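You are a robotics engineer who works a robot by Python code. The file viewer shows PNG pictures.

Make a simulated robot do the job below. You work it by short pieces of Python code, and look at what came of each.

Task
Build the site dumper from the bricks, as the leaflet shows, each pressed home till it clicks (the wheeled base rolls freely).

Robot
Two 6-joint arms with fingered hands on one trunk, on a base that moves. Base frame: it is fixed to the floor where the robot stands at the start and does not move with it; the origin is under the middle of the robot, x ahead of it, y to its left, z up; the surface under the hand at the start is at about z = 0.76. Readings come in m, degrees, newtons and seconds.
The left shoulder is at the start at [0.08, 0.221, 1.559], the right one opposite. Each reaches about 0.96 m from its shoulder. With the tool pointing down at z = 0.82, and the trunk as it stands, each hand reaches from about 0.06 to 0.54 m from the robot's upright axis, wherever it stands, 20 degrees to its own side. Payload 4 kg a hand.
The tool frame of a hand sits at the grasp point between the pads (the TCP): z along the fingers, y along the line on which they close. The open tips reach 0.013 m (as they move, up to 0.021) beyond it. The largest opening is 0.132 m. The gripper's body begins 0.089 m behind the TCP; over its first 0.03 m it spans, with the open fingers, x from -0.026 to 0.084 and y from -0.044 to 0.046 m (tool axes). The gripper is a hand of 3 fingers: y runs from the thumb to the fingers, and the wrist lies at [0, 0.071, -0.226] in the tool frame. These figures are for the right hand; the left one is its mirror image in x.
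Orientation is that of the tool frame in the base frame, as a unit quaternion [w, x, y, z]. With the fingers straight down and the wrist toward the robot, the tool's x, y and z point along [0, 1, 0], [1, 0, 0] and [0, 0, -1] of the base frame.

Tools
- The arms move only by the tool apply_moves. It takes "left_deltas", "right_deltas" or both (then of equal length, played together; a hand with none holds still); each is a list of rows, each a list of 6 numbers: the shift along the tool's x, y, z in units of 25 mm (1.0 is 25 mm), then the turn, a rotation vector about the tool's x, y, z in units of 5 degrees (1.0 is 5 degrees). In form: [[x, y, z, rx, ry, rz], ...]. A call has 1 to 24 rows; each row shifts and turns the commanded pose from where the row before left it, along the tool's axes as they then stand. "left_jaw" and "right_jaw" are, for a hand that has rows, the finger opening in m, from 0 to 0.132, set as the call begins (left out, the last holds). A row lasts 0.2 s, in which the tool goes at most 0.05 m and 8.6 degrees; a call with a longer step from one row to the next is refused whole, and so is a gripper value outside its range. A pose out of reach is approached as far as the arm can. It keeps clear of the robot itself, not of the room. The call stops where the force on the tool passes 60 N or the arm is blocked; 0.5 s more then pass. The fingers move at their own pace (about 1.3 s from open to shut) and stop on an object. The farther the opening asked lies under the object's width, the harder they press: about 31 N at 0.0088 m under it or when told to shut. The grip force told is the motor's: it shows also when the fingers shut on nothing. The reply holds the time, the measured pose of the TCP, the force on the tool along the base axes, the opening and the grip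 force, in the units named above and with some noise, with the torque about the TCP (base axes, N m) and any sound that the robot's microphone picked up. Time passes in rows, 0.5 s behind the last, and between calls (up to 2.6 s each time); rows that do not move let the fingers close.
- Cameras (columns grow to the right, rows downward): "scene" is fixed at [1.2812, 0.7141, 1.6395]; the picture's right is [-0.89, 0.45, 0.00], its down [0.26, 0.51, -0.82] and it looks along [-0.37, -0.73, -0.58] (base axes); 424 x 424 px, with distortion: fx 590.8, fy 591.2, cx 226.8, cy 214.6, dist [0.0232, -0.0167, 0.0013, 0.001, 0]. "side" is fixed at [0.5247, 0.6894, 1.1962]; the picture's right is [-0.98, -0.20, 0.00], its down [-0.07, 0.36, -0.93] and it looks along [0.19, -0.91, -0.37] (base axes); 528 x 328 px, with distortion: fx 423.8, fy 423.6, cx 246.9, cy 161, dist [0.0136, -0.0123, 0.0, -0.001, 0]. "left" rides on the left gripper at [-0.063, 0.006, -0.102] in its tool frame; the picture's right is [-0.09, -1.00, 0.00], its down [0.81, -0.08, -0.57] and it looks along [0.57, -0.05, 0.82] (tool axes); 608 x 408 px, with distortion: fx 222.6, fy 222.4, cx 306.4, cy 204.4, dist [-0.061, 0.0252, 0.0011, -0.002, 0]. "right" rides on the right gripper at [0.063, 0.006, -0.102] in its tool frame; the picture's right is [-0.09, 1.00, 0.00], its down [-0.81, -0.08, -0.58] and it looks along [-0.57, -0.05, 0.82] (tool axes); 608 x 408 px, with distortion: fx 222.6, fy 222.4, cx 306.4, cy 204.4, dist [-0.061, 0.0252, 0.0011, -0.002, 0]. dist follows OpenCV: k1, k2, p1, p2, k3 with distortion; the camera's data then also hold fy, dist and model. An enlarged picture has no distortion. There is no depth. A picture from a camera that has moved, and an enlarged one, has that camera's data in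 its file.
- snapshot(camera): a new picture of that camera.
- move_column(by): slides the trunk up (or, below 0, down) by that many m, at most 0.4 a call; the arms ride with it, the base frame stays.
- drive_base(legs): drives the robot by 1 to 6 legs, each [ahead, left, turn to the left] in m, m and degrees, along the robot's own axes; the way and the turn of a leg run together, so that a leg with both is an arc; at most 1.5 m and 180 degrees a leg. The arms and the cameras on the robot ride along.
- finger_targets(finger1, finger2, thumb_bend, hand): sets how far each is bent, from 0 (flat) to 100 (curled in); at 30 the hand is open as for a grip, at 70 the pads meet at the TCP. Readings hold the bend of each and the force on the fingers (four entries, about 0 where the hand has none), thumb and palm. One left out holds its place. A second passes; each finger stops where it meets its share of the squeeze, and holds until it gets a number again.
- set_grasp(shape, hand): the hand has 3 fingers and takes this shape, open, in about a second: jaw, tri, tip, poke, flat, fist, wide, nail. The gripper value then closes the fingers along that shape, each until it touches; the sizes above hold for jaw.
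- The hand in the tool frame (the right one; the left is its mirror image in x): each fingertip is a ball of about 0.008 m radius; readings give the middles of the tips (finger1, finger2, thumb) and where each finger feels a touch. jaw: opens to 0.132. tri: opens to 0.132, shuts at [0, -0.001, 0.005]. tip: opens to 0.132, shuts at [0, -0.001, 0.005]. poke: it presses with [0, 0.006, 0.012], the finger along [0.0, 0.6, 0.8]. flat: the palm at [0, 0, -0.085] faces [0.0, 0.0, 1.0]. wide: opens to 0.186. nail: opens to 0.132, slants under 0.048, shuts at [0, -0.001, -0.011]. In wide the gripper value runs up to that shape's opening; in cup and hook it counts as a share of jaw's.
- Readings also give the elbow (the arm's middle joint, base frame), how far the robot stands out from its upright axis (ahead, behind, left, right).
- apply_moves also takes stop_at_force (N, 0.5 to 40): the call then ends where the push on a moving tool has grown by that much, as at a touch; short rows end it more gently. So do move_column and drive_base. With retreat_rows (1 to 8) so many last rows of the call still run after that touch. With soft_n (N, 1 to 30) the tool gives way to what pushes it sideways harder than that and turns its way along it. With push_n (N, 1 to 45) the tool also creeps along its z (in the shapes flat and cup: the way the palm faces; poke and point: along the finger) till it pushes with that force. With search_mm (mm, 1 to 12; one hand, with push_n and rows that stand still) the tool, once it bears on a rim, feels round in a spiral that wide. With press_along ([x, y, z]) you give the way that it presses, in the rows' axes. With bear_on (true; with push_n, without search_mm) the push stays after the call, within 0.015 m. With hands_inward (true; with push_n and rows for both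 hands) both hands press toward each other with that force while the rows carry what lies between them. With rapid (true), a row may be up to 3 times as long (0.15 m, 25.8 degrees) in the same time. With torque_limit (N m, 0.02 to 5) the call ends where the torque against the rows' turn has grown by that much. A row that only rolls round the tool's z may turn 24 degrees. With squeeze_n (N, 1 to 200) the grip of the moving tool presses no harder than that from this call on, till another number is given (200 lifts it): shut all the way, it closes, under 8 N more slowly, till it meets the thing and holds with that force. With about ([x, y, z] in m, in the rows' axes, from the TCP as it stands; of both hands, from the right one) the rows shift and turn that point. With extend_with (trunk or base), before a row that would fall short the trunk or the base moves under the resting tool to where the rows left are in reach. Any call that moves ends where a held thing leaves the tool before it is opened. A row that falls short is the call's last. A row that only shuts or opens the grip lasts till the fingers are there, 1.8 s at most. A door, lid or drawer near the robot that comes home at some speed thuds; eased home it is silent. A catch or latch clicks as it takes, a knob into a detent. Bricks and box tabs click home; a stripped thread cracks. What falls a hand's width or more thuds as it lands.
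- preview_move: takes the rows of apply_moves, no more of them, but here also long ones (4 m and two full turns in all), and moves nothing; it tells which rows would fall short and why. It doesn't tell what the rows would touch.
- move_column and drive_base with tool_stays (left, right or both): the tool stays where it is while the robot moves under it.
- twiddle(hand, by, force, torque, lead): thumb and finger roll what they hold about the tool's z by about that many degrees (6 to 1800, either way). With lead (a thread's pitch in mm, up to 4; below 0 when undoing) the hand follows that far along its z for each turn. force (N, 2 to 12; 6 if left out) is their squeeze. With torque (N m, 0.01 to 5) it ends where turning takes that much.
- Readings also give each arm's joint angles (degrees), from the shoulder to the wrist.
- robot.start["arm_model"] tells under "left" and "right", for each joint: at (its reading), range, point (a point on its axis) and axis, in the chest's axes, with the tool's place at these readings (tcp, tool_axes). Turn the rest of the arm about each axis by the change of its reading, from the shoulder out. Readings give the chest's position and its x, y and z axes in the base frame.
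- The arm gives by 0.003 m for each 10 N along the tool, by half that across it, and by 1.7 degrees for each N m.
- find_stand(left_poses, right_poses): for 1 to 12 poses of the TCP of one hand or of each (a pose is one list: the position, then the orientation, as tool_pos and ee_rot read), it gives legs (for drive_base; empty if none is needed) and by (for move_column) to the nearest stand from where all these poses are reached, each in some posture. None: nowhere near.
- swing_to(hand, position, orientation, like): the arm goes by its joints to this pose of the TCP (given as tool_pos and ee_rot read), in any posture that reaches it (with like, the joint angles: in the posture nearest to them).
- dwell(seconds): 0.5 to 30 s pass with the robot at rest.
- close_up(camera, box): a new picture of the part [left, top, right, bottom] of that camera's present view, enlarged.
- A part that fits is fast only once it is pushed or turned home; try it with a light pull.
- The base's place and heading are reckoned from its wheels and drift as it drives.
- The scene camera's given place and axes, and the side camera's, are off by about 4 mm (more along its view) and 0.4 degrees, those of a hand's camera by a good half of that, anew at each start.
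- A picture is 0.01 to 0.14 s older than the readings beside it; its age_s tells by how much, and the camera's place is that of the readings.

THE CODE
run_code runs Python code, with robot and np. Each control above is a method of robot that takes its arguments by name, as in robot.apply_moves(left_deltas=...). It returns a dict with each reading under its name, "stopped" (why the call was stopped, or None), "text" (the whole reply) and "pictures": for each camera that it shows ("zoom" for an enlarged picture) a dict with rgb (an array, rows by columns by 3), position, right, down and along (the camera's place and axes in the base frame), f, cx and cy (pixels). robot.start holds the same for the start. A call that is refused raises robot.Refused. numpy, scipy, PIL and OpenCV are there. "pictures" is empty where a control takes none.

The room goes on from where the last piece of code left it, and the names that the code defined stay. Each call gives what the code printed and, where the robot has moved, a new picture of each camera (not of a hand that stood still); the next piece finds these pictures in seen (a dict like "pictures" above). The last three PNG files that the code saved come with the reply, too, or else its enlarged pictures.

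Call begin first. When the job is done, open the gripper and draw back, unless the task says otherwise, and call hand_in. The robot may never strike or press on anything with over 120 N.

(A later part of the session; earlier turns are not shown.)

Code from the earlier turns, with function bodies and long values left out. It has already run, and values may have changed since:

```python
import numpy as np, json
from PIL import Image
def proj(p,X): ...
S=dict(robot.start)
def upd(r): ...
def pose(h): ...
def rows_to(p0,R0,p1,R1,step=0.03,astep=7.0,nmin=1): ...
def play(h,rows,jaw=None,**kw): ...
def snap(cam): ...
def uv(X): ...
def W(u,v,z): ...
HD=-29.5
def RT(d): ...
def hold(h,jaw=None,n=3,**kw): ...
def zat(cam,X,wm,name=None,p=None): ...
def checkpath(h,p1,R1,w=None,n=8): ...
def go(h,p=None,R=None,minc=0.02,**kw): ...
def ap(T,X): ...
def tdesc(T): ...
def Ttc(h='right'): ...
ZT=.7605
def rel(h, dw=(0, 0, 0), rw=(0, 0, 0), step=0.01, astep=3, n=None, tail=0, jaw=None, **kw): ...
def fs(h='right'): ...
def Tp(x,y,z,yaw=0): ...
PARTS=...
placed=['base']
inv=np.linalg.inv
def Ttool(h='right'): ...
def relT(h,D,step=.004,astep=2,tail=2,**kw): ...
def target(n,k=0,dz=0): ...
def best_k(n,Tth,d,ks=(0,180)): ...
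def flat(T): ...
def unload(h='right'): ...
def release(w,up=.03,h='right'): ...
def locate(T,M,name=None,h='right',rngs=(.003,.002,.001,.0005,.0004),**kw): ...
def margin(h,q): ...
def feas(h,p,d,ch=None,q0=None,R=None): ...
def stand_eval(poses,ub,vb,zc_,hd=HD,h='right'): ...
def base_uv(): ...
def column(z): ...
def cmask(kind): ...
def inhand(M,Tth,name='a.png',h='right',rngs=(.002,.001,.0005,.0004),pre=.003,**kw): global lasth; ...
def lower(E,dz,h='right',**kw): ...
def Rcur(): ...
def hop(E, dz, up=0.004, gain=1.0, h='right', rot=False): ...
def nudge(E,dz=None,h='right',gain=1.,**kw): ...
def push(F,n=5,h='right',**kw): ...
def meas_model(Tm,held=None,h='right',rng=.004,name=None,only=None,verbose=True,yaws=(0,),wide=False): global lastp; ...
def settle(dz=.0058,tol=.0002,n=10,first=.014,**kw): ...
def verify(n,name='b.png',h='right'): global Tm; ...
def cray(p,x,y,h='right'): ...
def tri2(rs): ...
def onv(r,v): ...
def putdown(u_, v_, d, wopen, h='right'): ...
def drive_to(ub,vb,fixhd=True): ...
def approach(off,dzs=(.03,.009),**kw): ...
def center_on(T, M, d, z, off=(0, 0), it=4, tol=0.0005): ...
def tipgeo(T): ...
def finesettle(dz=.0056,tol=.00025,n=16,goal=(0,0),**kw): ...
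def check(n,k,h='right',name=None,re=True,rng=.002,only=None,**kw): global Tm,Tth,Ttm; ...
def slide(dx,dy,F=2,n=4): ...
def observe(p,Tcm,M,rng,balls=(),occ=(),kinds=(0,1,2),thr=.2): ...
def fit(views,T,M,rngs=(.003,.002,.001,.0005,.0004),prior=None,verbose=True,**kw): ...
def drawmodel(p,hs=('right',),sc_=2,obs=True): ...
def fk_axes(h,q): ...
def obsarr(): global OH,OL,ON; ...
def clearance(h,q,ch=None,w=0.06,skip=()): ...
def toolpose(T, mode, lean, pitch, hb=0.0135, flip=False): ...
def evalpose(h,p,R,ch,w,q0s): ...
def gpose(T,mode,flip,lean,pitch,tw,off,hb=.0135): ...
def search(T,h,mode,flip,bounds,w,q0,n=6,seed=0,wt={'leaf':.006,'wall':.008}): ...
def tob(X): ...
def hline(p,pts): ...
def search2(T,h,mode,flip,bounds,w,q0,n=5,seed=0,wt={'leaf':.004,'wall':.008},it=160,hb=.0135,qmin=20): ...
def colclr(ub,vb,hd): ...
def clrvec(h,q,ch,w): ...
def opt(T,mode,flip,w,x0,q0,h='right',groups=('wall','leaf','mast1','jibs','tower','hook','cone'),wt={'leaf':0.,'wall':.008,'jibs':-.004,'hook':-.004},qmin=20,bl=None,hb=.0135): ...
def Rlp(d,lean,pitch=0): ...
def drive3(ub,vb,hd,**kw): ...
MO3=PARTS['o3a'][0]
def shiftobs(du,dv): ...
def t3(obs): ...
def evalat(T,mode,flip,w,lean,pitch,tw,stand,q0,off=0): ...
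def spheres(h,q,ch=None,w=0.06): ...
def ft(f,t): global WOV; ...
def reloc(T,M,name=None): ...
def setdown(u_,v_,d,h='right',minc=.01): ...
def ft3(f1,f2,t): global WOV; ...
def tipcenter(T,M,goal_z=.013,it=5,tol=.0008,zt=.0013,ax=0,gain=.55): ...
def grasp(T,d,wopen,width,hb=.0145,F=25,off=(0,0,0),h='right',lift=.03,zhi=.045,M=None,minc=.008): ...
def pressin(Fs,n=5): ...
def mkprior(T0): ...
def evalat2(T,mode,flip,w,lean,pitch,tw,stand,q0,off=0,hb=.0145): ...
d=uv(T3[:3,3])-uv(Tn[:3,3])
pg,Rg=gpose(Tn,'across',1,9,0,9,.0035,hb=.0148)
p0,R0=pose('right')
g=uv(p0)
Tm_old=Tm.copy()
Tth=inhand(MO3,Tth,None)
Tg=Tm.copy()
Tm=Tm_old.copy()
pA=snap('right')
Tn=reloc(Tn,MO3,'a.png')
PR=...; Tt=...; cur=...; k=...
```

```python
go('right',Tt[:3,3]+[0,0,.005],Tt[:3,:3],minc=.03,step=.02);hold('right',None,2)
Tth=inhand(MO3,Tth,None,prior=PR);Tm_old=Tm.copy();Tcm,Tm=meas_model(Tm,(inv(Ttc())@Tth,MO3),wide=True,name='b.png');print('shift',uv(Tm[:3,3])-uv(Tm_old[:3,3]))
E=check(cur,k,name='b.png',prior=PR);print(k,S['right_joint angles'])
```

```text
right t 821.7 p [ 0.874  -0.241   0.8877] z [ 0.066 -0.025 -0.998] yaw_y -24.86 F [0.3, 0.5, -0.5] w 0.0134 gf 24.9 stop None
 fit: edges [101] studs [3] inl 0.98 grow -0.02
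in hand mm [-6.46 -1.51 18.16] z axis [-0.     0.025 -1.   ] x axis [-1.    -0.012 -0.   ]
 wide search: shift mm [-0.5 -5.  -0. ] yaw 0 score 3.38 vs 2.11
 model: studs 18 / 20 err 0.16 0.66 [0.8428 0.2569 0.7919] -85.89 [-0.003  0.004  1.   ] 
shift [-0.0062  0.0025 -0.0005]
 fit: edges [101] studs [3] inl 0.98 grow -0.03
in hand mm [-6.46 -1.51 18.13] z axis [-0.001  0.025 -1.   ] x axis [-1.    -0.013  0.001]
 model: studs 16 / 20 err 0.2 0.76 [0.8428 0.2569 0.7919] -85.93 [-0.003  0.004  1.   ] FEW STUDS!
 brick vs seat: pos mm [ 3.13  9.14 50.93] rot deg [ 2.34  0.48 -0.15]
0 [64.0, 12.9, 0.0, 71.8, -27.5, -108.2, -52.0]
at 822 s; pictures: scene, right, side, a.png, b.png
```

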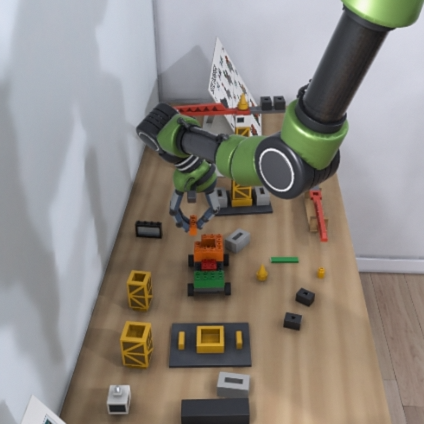

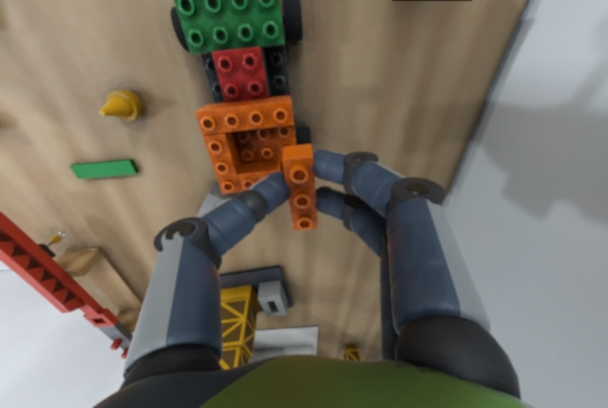

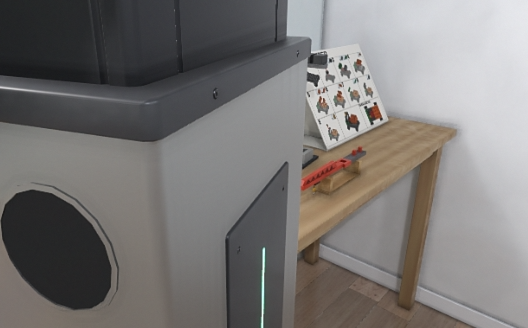

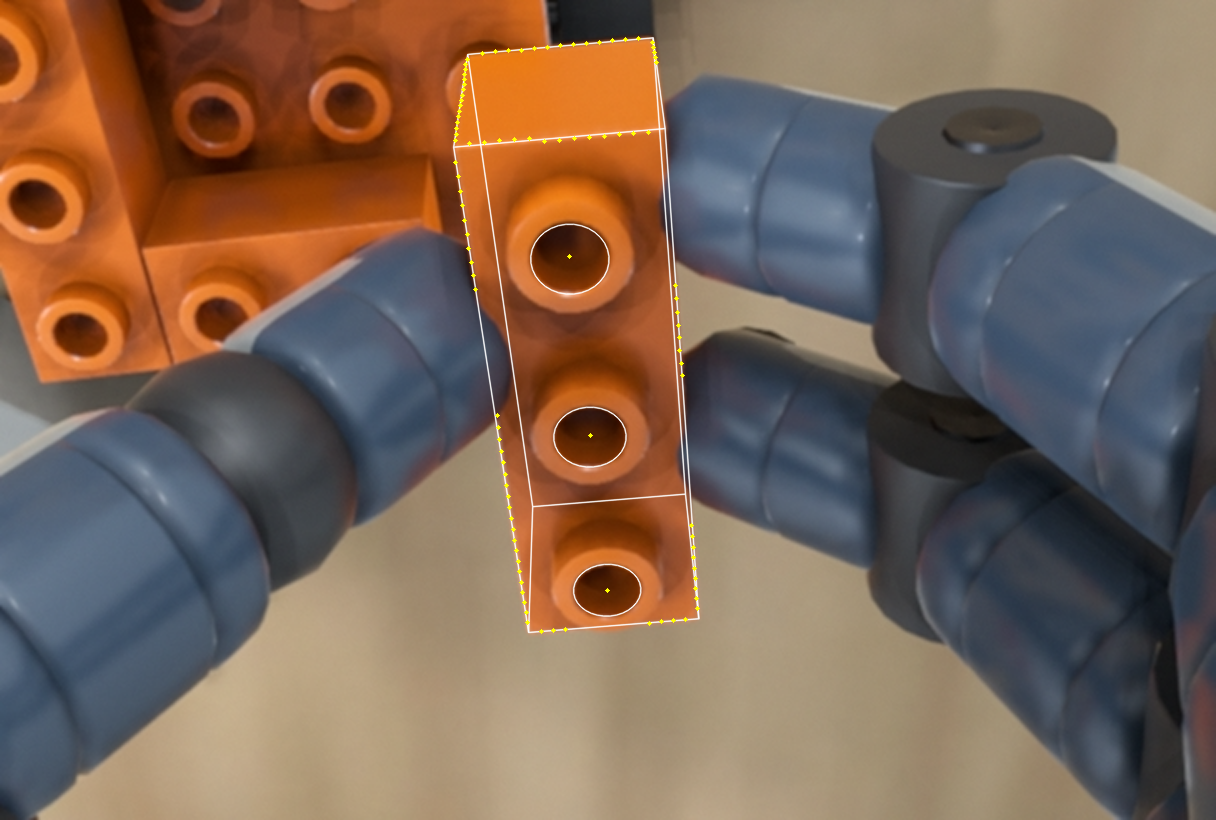

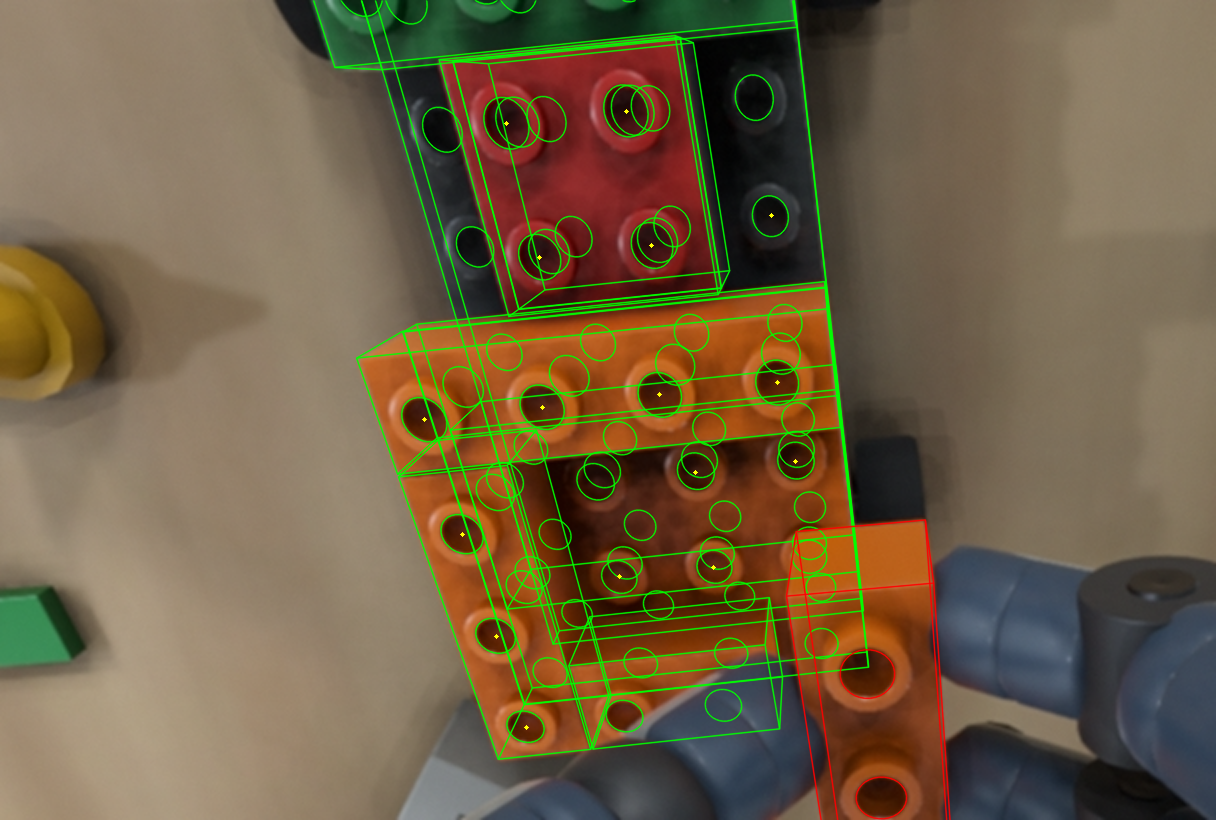

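```python
E=approach((2.5,2.5,0),dzs=(.036,.028),prior=PR)
if E[0,3]>.0012 and E[1,3]>.0012:
    relT('right',Ttm@Tp(2.2,2.2,0)@target(cur,k,.011)@inv(Tth),step=.004,stop_at_force=2.5);E=check(cur,k,re=False);fs()
    E,ok=finesettle(dz=.0065,tol=.0003,goal=(.0001,.0001));print(ok)
    E=check(cur,k,name='b.png',re=False);fs();print(S['right_joint angles'])
```

```text
brick vs seat: pos mm [ 3.13  9.14 50.91] rot deg [ 2.33  0.48 -0.14]
 fit: edges [100] studs [3] inl 0.98 grow 0.00
in hand mm [-6.45 -1.53 18.26] z axis [ 0.002  0.025 -1.   ] x axis [-1.    -0.013 -0.003]
 model: studs 12 / 14 err 0.19 0.45 [0.8434 0.2544 0.7917] -85.95 [-0.003  0.004  1.   ] 
 brick vs seat: pos mm [ 2.96  1.93 34.99] rot deg [-0.01 -0.56 -0.23]
 fit: edges [100] studs [3] inl 0.98 grow 0.01
in hand mm [-6.45 -1.53 18.27] z axis [ 0.002  0.025 -1.   ] x axis [-1.    -0.013 -0.003]
 model: studs 13 / 14 err 0.18 0.57 [0.8443 0.2558 0.7919] -85.85 [-0.005  0.004  1.   ] 
 brick vs seat: pos mm [ 1.98  1.68 28.48] rot deg [ 0.05 -0.04 -0.24]
 brick vs seat: pos mm [ 2.55  3.04 11.74] rot deg [-0.03  0.01  0.3 ]
  F [0.4, -0.7, -0.4] M [-0.04, 0.0, -0.03] w 0.0134 gf 25.2 ff [11.7, 12.9, 0.1, 0.1, 24.7, 0.0] tips [[0.0117, 0.0119, 0.004], [-0.0119, 0.0109, 0.0033], [0.0005, -0.0156, 0.0032]] uv [0.8735 0.2207 0.8491]
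 brick vs seat: pos mm [ 2.52  3.07 11.81] rot deg [ 0.01 -0.    0.31]
 brick vs seat: pos mm [ 0.19 -0.04  5.96] rot deg [-0.04 -0.02  0.28]
True
 brick vs seat: pos mm [ 0.16 -0.08  5.91] rot deg [-0.11  0.08  0.25]
  F [-0.3, 0.1, 0.4] M [0.03, -0.02, -0.01] w 0.0134 gf 24.9 ff [11.8, 12.8, 0.1, 0.1, 24.6, 0.0] tips [[0.0117, 0.0119, 0.004], [-0.0119, 0.0109, 0.0033], [0.0005, -0.0156, 0.0032]] uv [0.8716 0.2222 0.8425]
[63.5, 14.7, 0.0, 61.1, -28.4, -101.7, -48.0]
at 827 s; pictures: scene, right, side, b.png
```

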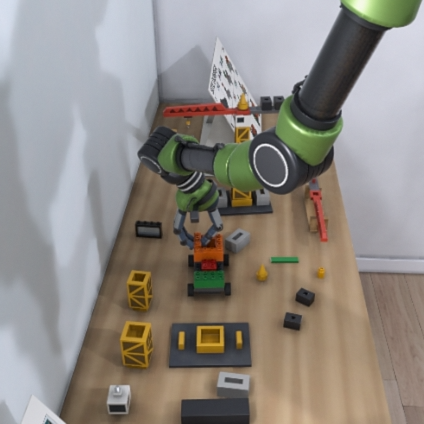

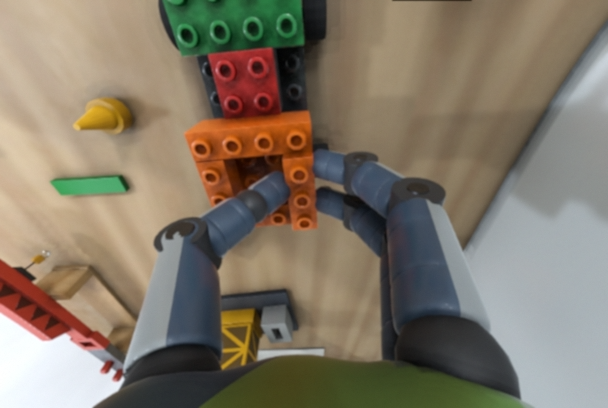

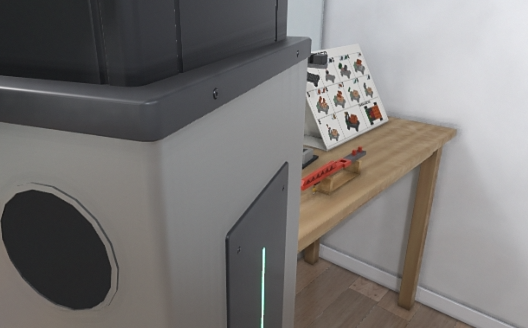

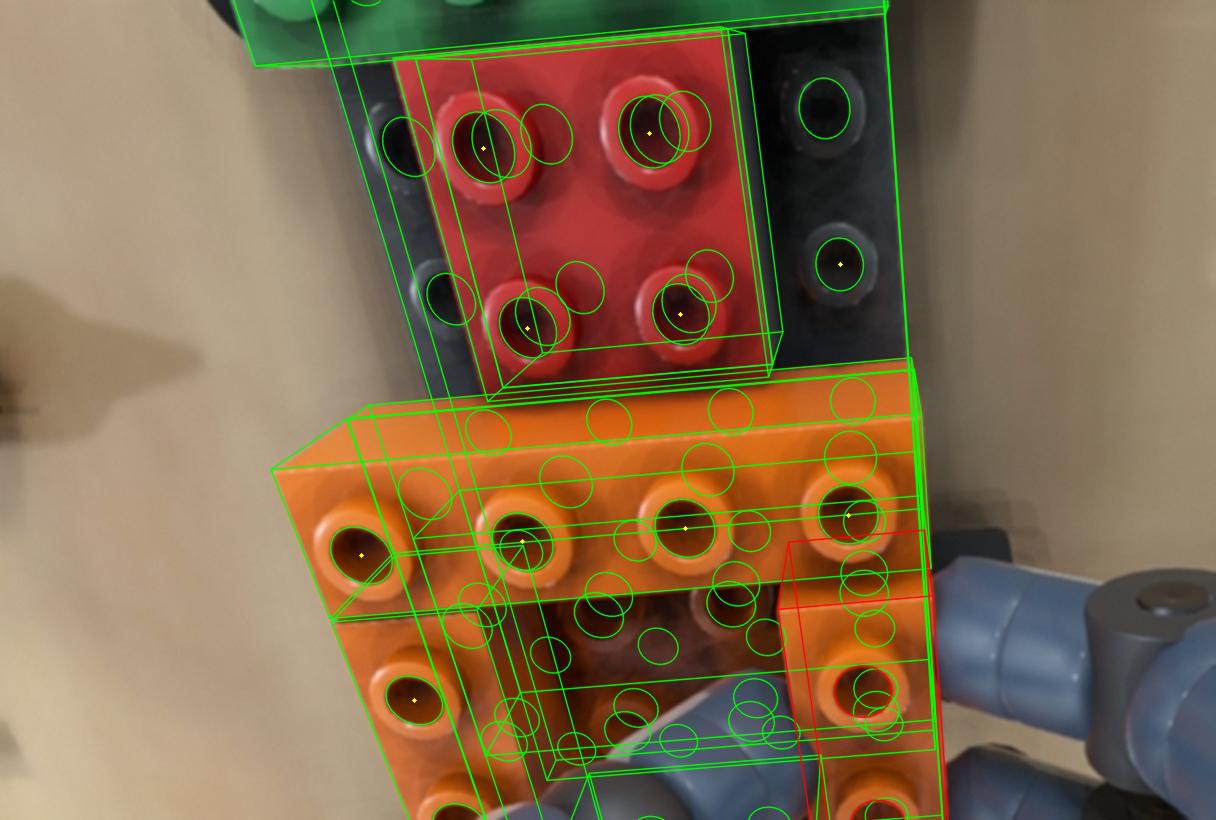

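```python
push(3,7);E=check(cur,k,re=False)
if E[2,3]<.0036:
    ok=pressin((7,11,15,19));print(ok);fs();E=check(cur,k,name='b.png',re=False)
z=zat('scene',ap(Tm,np.array([.02,0,.03])),.1);Image.fromarray(z['rgb']).resize((848,848),Image.LANCZOS).save('c.png')
z=zat('right',ap(Tm,np.array([.03,.02,.045])),.075);Image.fromarray(z['rgb']).resize((1216,820),Image.LANCZOS).save('a.png')
```

```text
push 3 z 0.8382 F [0.6, -0.1, 2.4] w 0.0139 []
 brick vs seat: pos mm [ 0.49 -0.15  2.13] rot deg [-0.17  0.11  0.2 ]
push 7 z 0.8377 F [-0.9, -0.1, 6.4] w 0.0139 []
push 11 z 0.8361 F [-1.4, -1.0, 8.0] w 0.0139 []
push 15 z 0.8358 F [-1.0, -0.9, 13.8] w 0.014 []
push 19 z 0.8350 F [-1.8, 1.5, 18.4] w 0.015 ['heard: click']
True
  F [-1.8, 1.5, 18.4] M [0.01, 0.18, -0.02] w 0.015 gf 25.2 ff [13.8, 13.9, 0.0, 0.0, 36.0, 0.0] tips [[0.0122, 0.012, 0.0045], [-0.0119, 0.0109, 0.0033], [-0.0006, -0.0136, 0.002]] uv [0.8696 0.2227 0.835 ]
 brick vs seat: pos mm [ 0.47 -0.45 -1.74] rot deg [-0.17 -0.04  0.13]
at 834 s; pictures: scene, right, side, b.png, c.png, a.png
```

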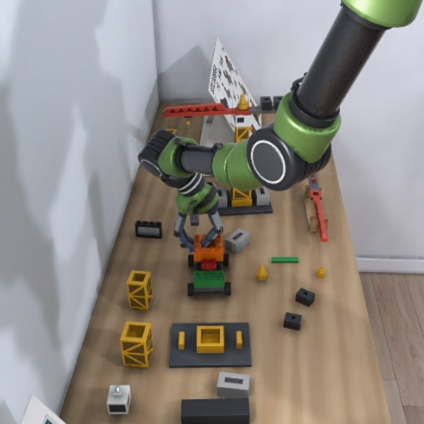

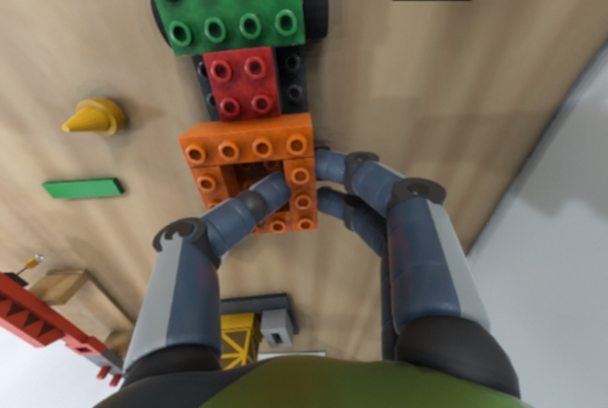

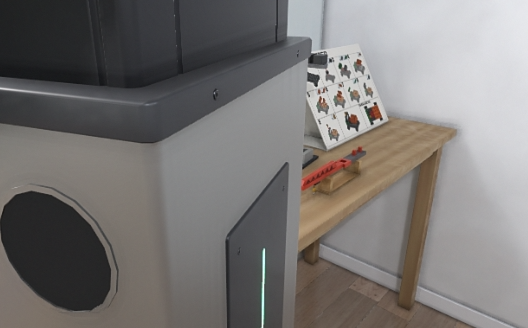

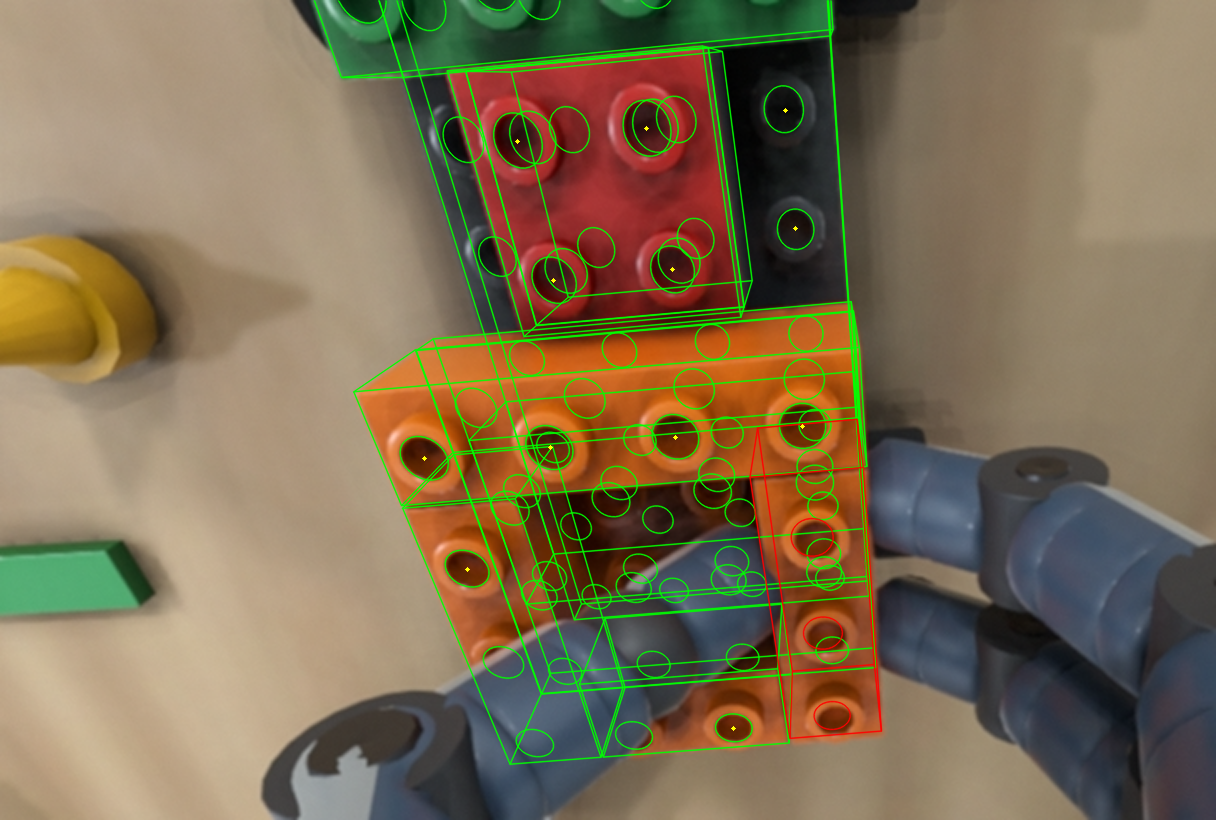

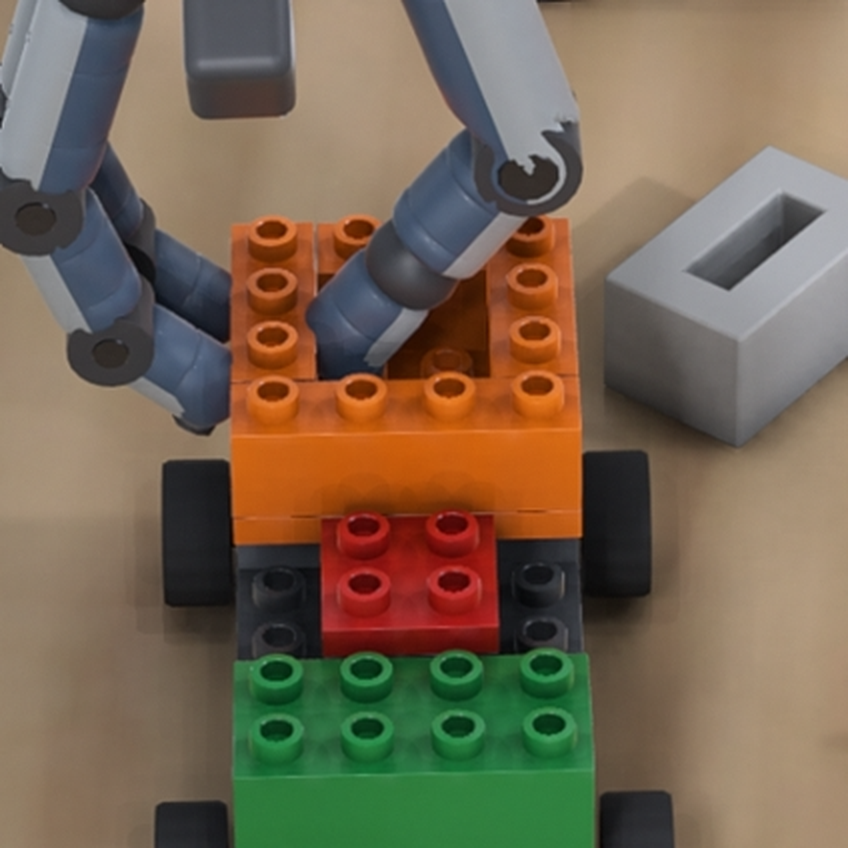

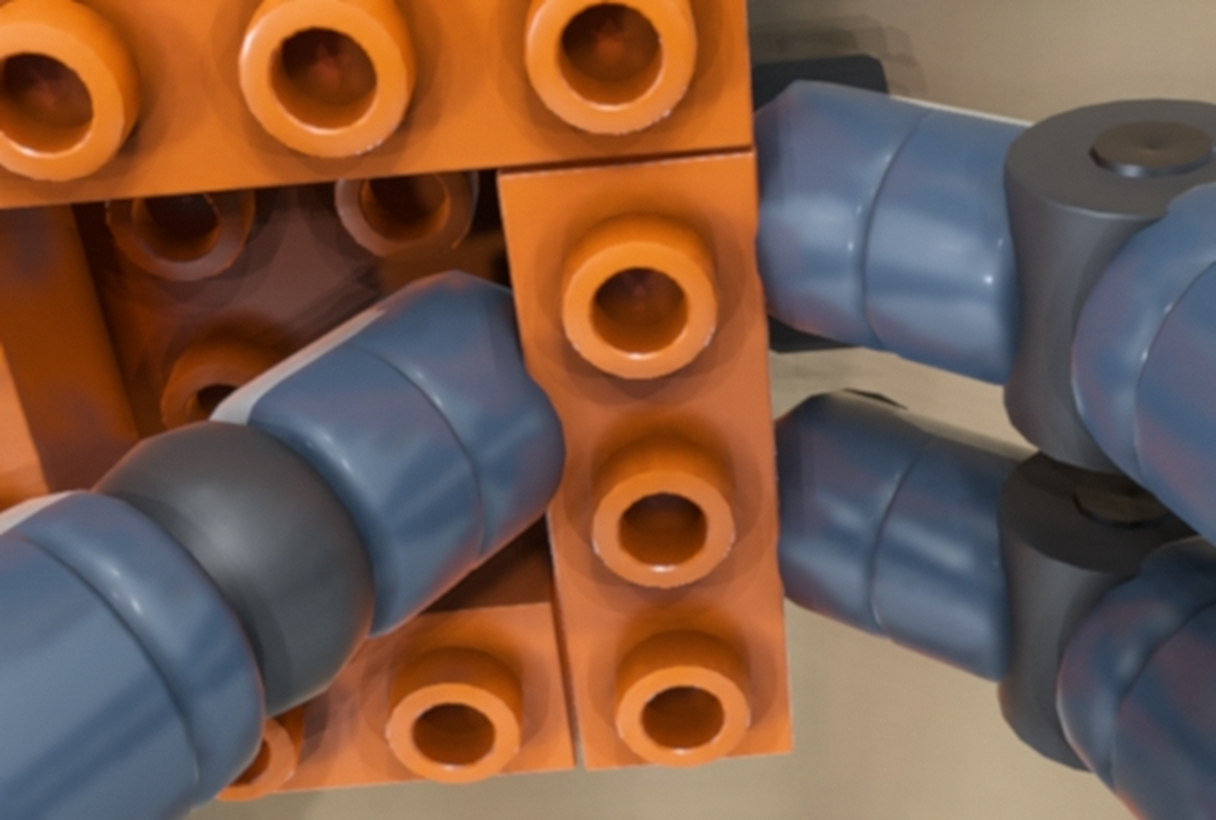

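```python
release(.022,.04);placed.append('o3b');hold('right',.10,6);verify('o3b')
z=zat('scene',ap(Tm,np.array([.02,0,.03])),.1);Image.fromarray(z['rgb']).resize((848,848),Image.LANCZOS).save('c.png')
```

```text
released [0.6, -0.6, 1.7] []
[]
 wide search: shift mm [-1. -1. -0.] yaw 0 score 4.41 vs 3.19
 model: studs 18 / 19 err 0.21 0.78 [0.8433 0.2578 0.7916] -85.79 [-0.003  0.003  1.   ] 
 VERIFY o3b (height over seat, sideways) mm per stud: [(0.2, 0.3), (0.2, 0.3), (0.2, 0.3)]
at 842 s; pictures: scene, right, side, b.png, a.png, c.png
```

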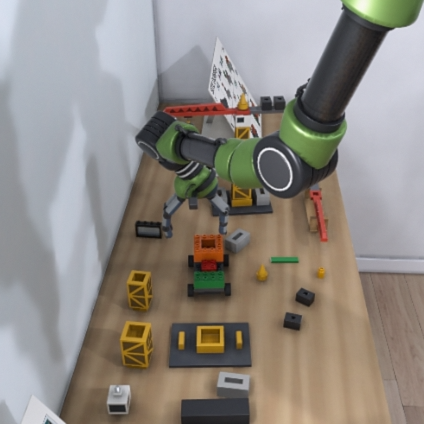

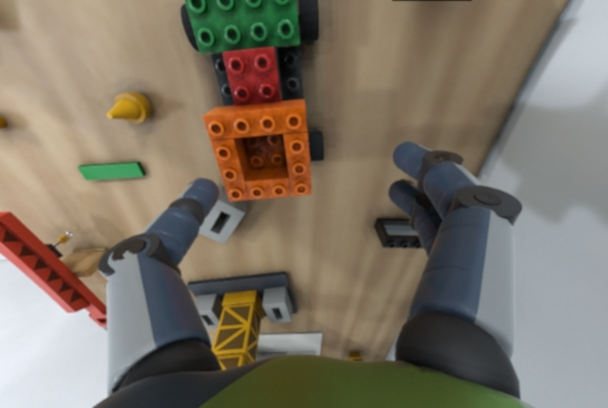

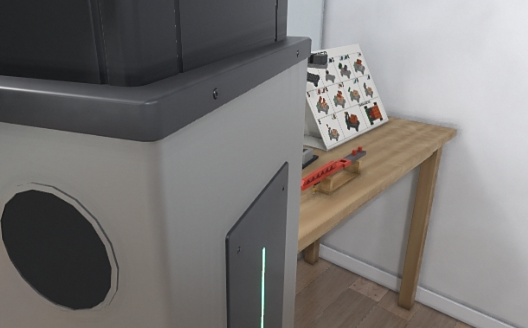

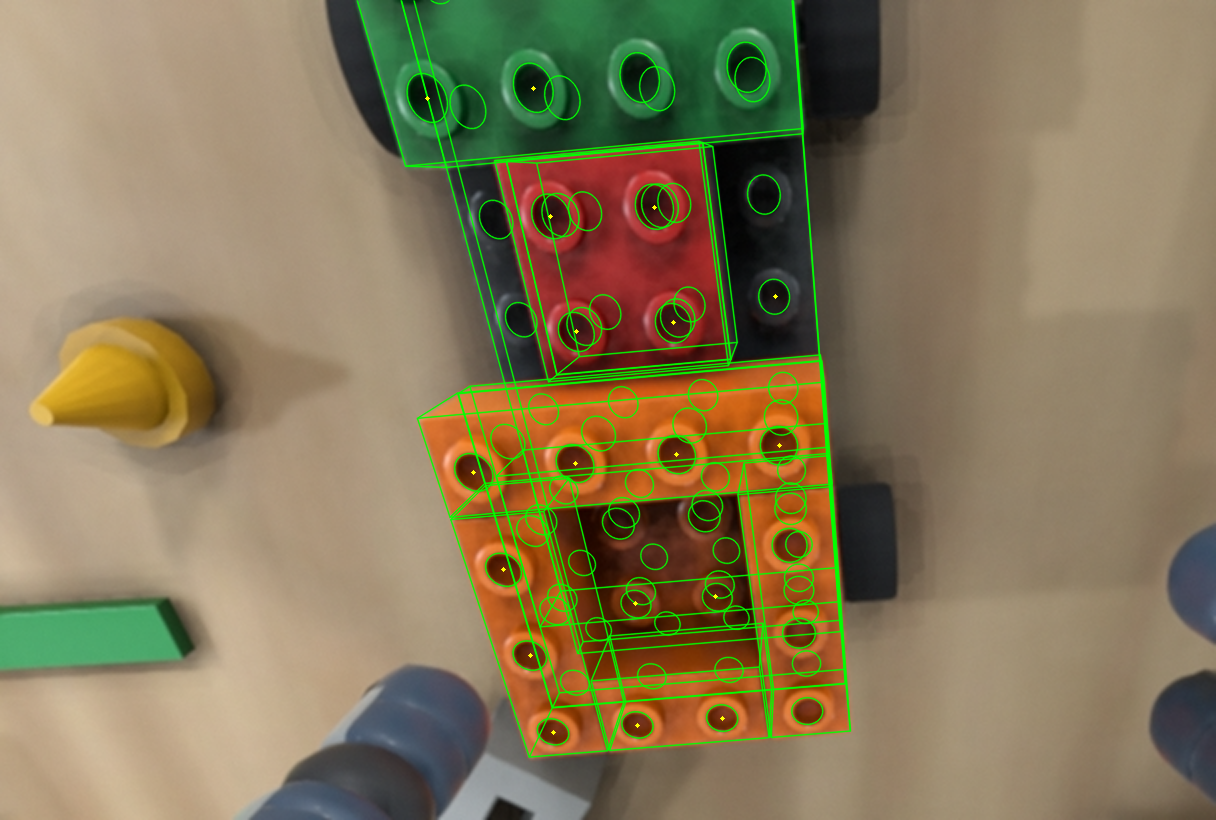

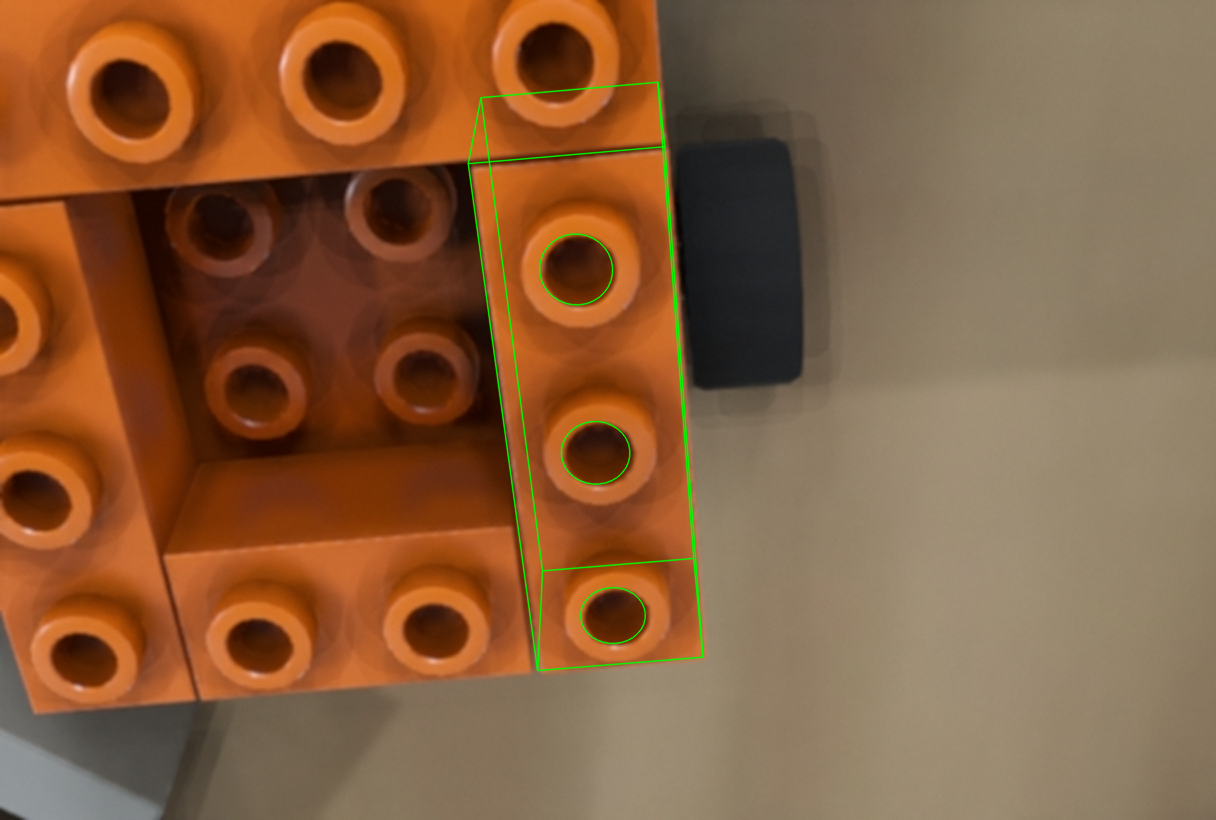

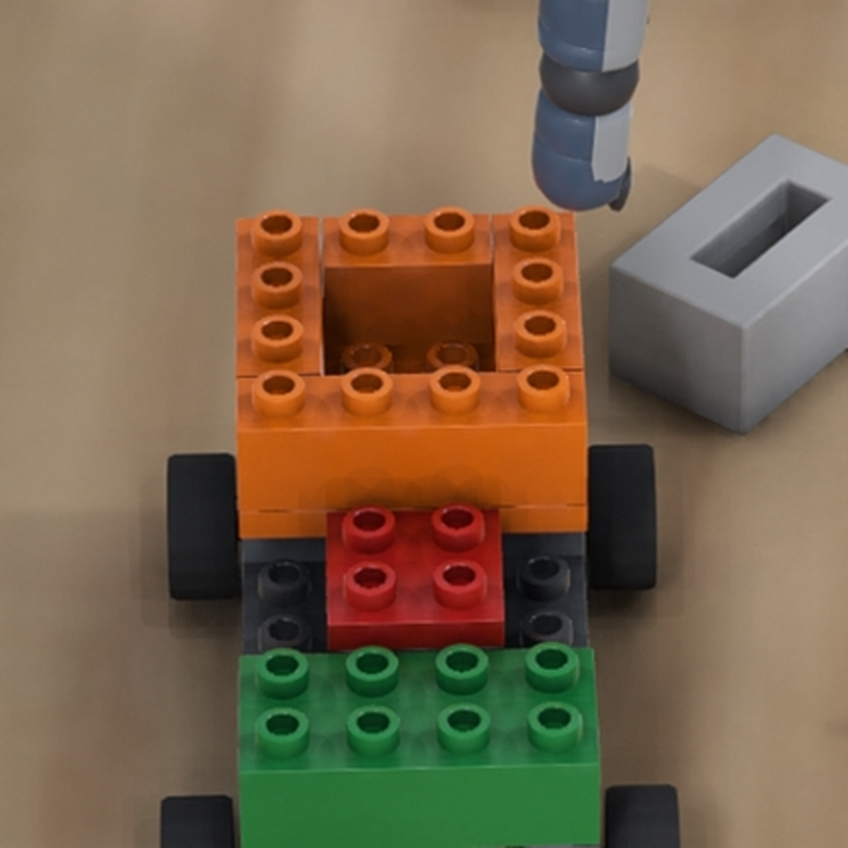

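```python
def toppress(xm,ym,ztop,Fs=(10,18),d=None,bend=64,h='right',up=.035):
    # two fingertips press on the point (xm,ym) of the model; the thumb stays wide open
    for i in range(3): ft(bend,30)
    tp=np.array(S['right_fingertips']);c=np.array([0,tp[:2,1].mean(),.005])
    Rr=RT(d);X=ap(flat(Tm),np.array([xm,ym,ztop]))
    go(h,X+[0,0,.008+.02]-Rr@c,Rr,minc=.02,step=.01);hold(h,None,2)
    Tcm,T2=meas_model(Tm,None,h,.004,None)
    e=(Ttc()@Tcm)@np.array([xm,ym,ztop+.008+.006,1]);e=e[:3]-c
    play(h,rows_to(np.zeros(3),np.eye(3),e,np.eye(3),.005)+[[0]*6]*2,stop_at_force=2)
    r=rel(h,[0,0,-.010],step=.002,stop_at_force=2,tail=1)
    Tcm,T2=meas_model(T2,None,h,.004,None,verbose=False);tipgeo(Ttc()@Tcm)
    for F in Fs: push(F,5)
    fs();z=zat('scene',ap(Tm,np.array([.0,0,.03])),.12);Image.fromarray(z['rgb']).resize((848,848),Image.LANCZOS).save('c.png')
    unload();rel(h,[0,0,up],step=.007,tail=1)
toppress(.040,.0228,.0491,d=4.2)
WOV=None;hold('right',.10,8);verify('o3b')
```

```text
bend [64.0, 64.0, 30.0] tips [[12.0, 18.2, 5.2], [-11.8, 18.7, 5.5], [-0.7, -74.5, 5.0]] ff [0.0, 0.0, 0.0, 0.1, 0.0, 0.1] []
bend [64.0, 64.0, 26.0] tips [[12.0, 18.2, 5.2], [-12.3, 17.9, 5.5], [-0.7, -74.5, 5.0]] ff [0.1, 0.0, 0.0, 0.1, 0.0, 0.0] []
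bend [64.0, 64.0, 26.0] tips [[12.0, 18.2, 5.2], [-12.3, 17.9, 5.5], [-0.7, -74.5, 5.0]] ff [0.0, 0.0, 0.1, 0.0, 0.1, 0.0] []
right t 845.6 p [ 0.8486 -0.2288  0.8715] z [ 0.    -0.004 -1.   ] yaw_y -25.0 F [-0.2, -0.1, 0.6] w 0.0791 gf 0.0 stop None
 model: studs 17 / 19 err 0.27 1.05 [0.8423 0.2568 0.7925] -85.88 [0.    0.002 1.   ] 
STOPPED stopped in row 6 (right hand): the force on the tool changed by as much as was asked; the commanded pose now lies on the row's line, as far along as the tool got
 tips in part frame [[28.4, 21.9, 56.9], [52.6, 21.4, 57.3], [42.1, -70.8, 58.7]]
STOPPED stopped in row 2 (right hand): the held thing left the tool; the commanded pose is now the measured one
push 10 z 0.8551 F [-0.5, 0.1, 0.3] w 0.0773 ['stopped in row 2 (right hand): the held thing left the tool; the commanded pose is now the measured one']
push 18 z 0.8546 F [-0.9, 0.3, 18.7] w 0.0779 []
  F [-0.9, 0.3, 18.7] M [-0.17, -0.23, 0.02] w 0.0779 gf 9.6 ff [6.8, 12.1, 0.1, 0.1, 0.0, 0.0] tips [[0.0114, 0.0167, 0.0058], [-0.0118, 0.0169, 0.0044], [-0.0007, -0.0745, 0.005]] uv [0.8501 0.213  0.8546]
STOPPED stopped in row 3 (right hand): the held thing left the tool; the commanded pose is now the measured one
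 wide search: shift mm [ 3.5 -0.5  0. ] yaw 0 score 4.31 vs 2.59
 model: studs 16 / 21 err 0.15 0.79 [0.8435 0.2564 0.7908] -85.76 [-0.004  0.003  1.   ] FEW STUDS!
 VERIFY o3b (height over seat, sideways) mm per stud: [(0.1, 0.1), (0.1, 0.0), (0.1, 0.0)]
at 858 s; pictures: scene, right, side, c.png, b.png, a.png
```

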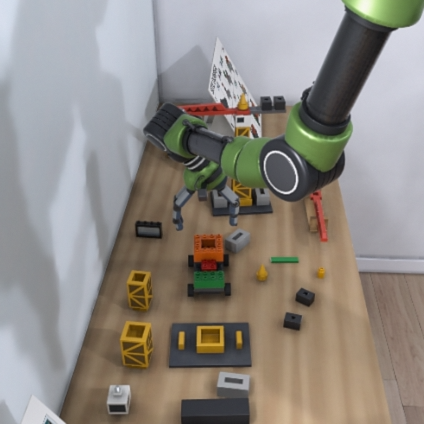

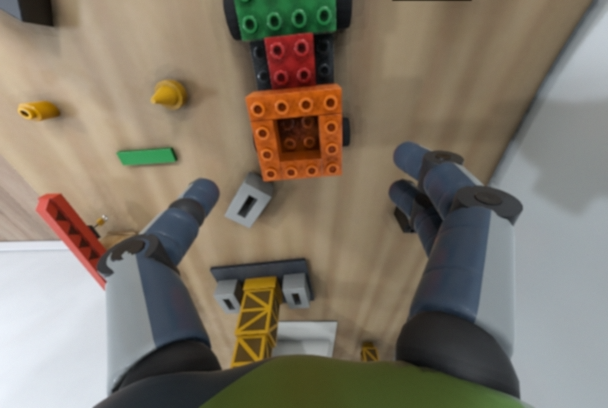

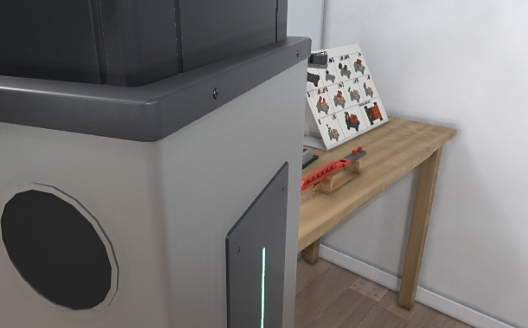

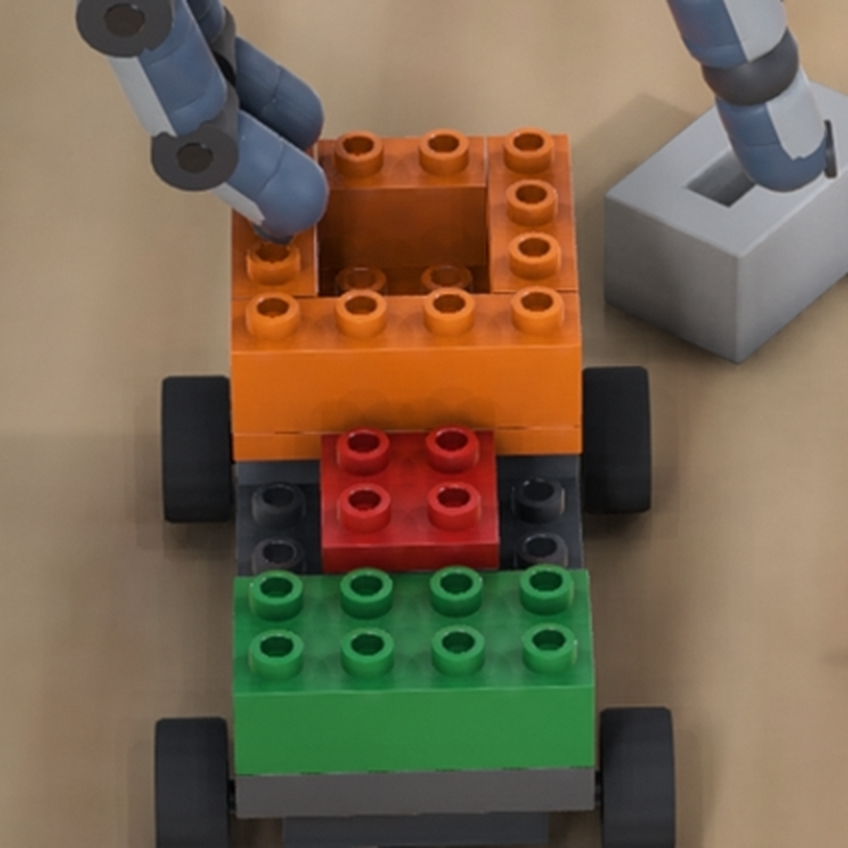

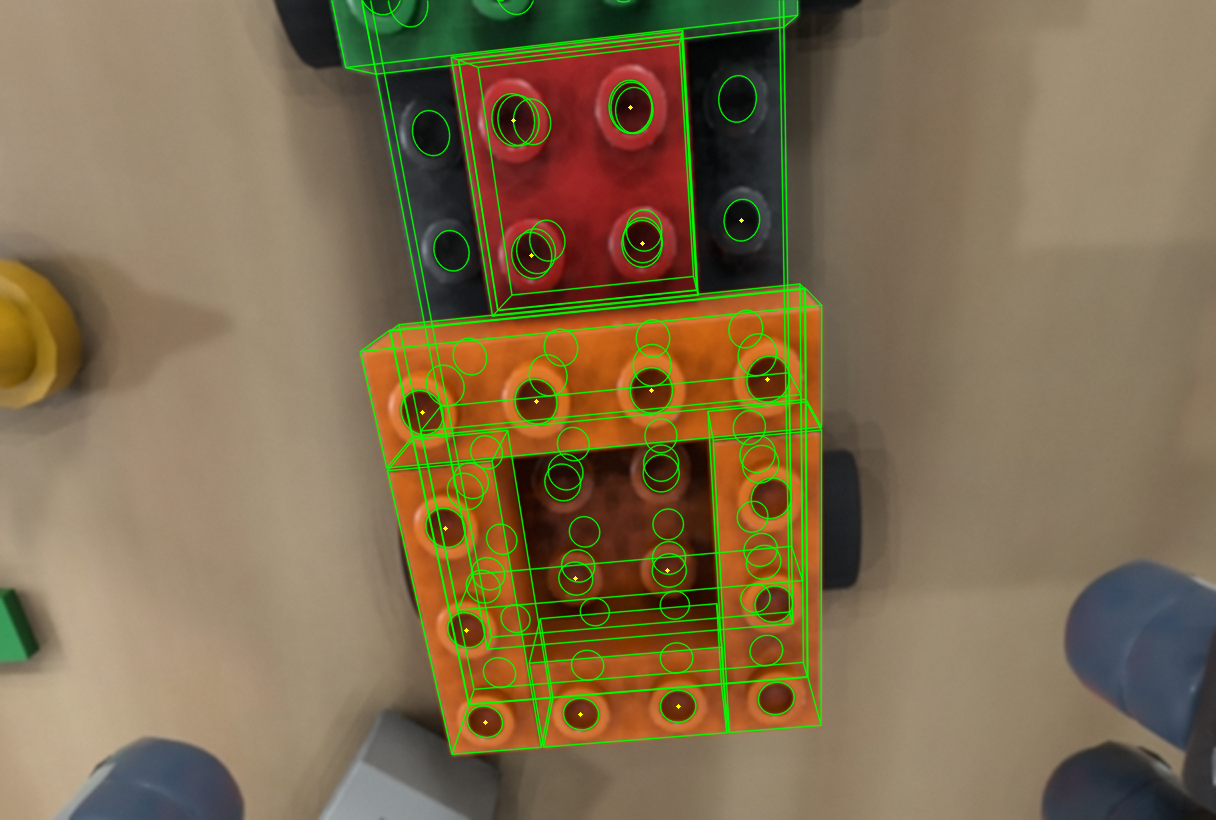

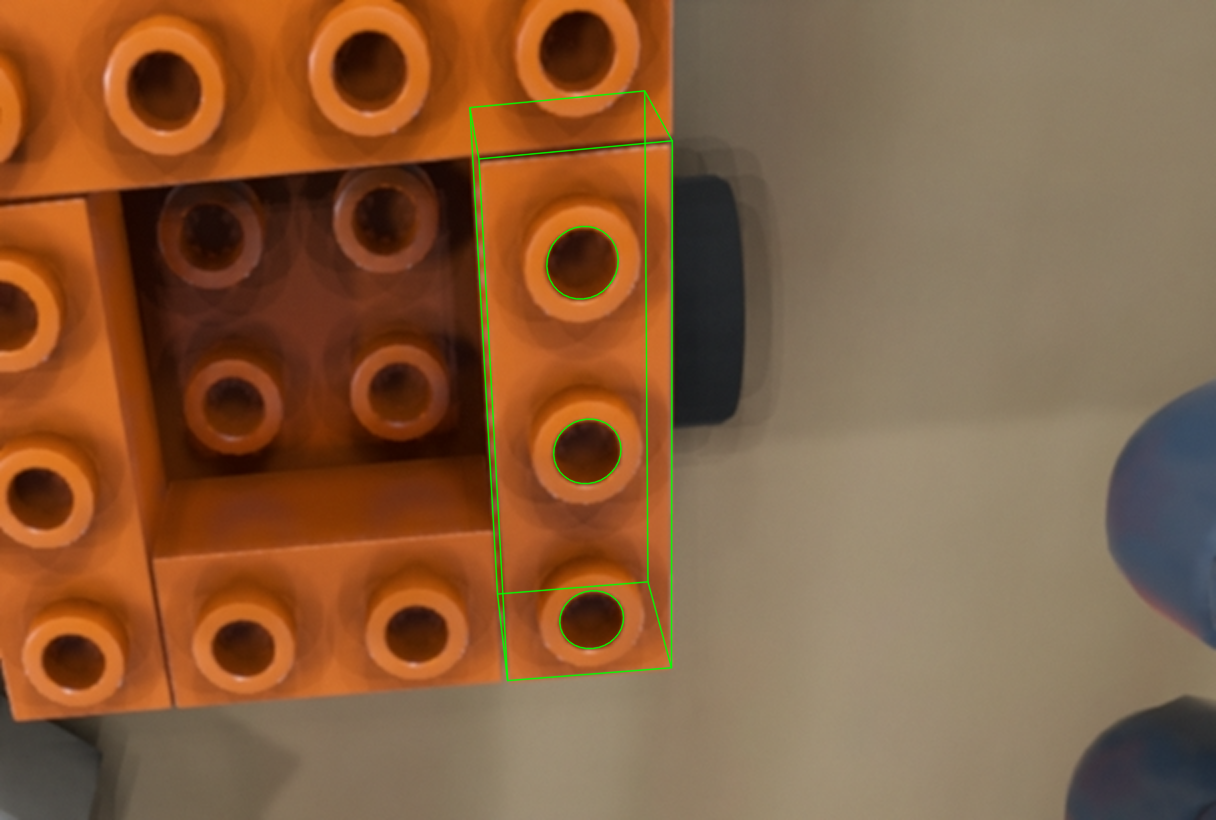

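```python
go('right',W(.78,.24,.91),RT(45),minc=.03,jaw=.05)
drive3(.36,.50,base_uv()[1],tool_stays='right')
go('right',W(.76,.22,.91),RT(90),minc=.03)
drive3(.284,.30,HD,tool_stays='right')
r=upd(robot.move_column(by=float(1.47-S['chest position'][2]),tool_stays='right'));print(S['chest position'],S['right_joint angles'],base_uv())
r=upd(robot.set_grasp(shape='nail',hand='right'));hold('right',.028,8);fs()
go('right',W(.672,.185,.84),RT(94),minc=.02);hold('right',None,2)
zA=zat('right',W(.668,.185,.763),.14,'a.png');MT=PARTS['tile'][0];print({k_:v_ for k_,v_ in MT.items() if k_ in('hx','hy','h')},PARTS['tile'][1].round(4))
```

```text
right t 859.8 p [ 0.7972 -0.1718  0.9086] z [-0.002 -0.003 -1.   ] yaw_y 15.69 F [-0.5, -0.4, 0.2] w 0.0502 gf 0.0 stop None
drove None (array([0.3576, 0.4908]), -9.2) [] hand [0.7757 0.2395 0.9083]
right t 867.7 p [ 0.7683 -0.1815  0.9093] z [-0.004  0.001 -1.   ] yaw_y 60.45 F [0.1, -0.9, 0.3] w 0.0506 gf 0.0 stop None
turned None
drove None (array([0.2848, 0.2952]), -29.7) [] hand [0.7608 0.2165 0.9073]
[0.3939, 0.1158, 1.4829] [-28.6, 10.7, 0.0, 87.8, -38.7, -114.7, -73.1] (array([0.2848, 0.2952]), -29.7)
  F [-0.2, -0.1, 0.3] M [0.01, 0.02, -0.01] w 0.0276 gf 0.2 ff [0.0, 0.0, 0.0, 0.0, 0.1, 0.0] tips [[0.0122, 0.0212, -0.0096], [-0.012, 0.0223, -0.0095], [0.0006, -0.0239, -0.0125]] uv [0.7617 0.215  0.9082]
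right t 884.0 p [ 0.6733 -0.169   0.8389] z [-0.    -0.002 -1.   ] yaw_y 64.35 F [0.5, 0.5, -0.4] w 0.0276 gf 0.1 stop None
{'h': 0.0064, 'hx': 0.0318, 'hy': 0.0078000000000000005} [[ 0.     -1.      0.     -0.056 ]
 [ 1.      0.      0.      0.    ]
 [ 0.      0.      1.      0.0192]
 [ 0.      0.      0.      1.    ]]
at 885 s; pictures: scene, right, left, side, a.png
```

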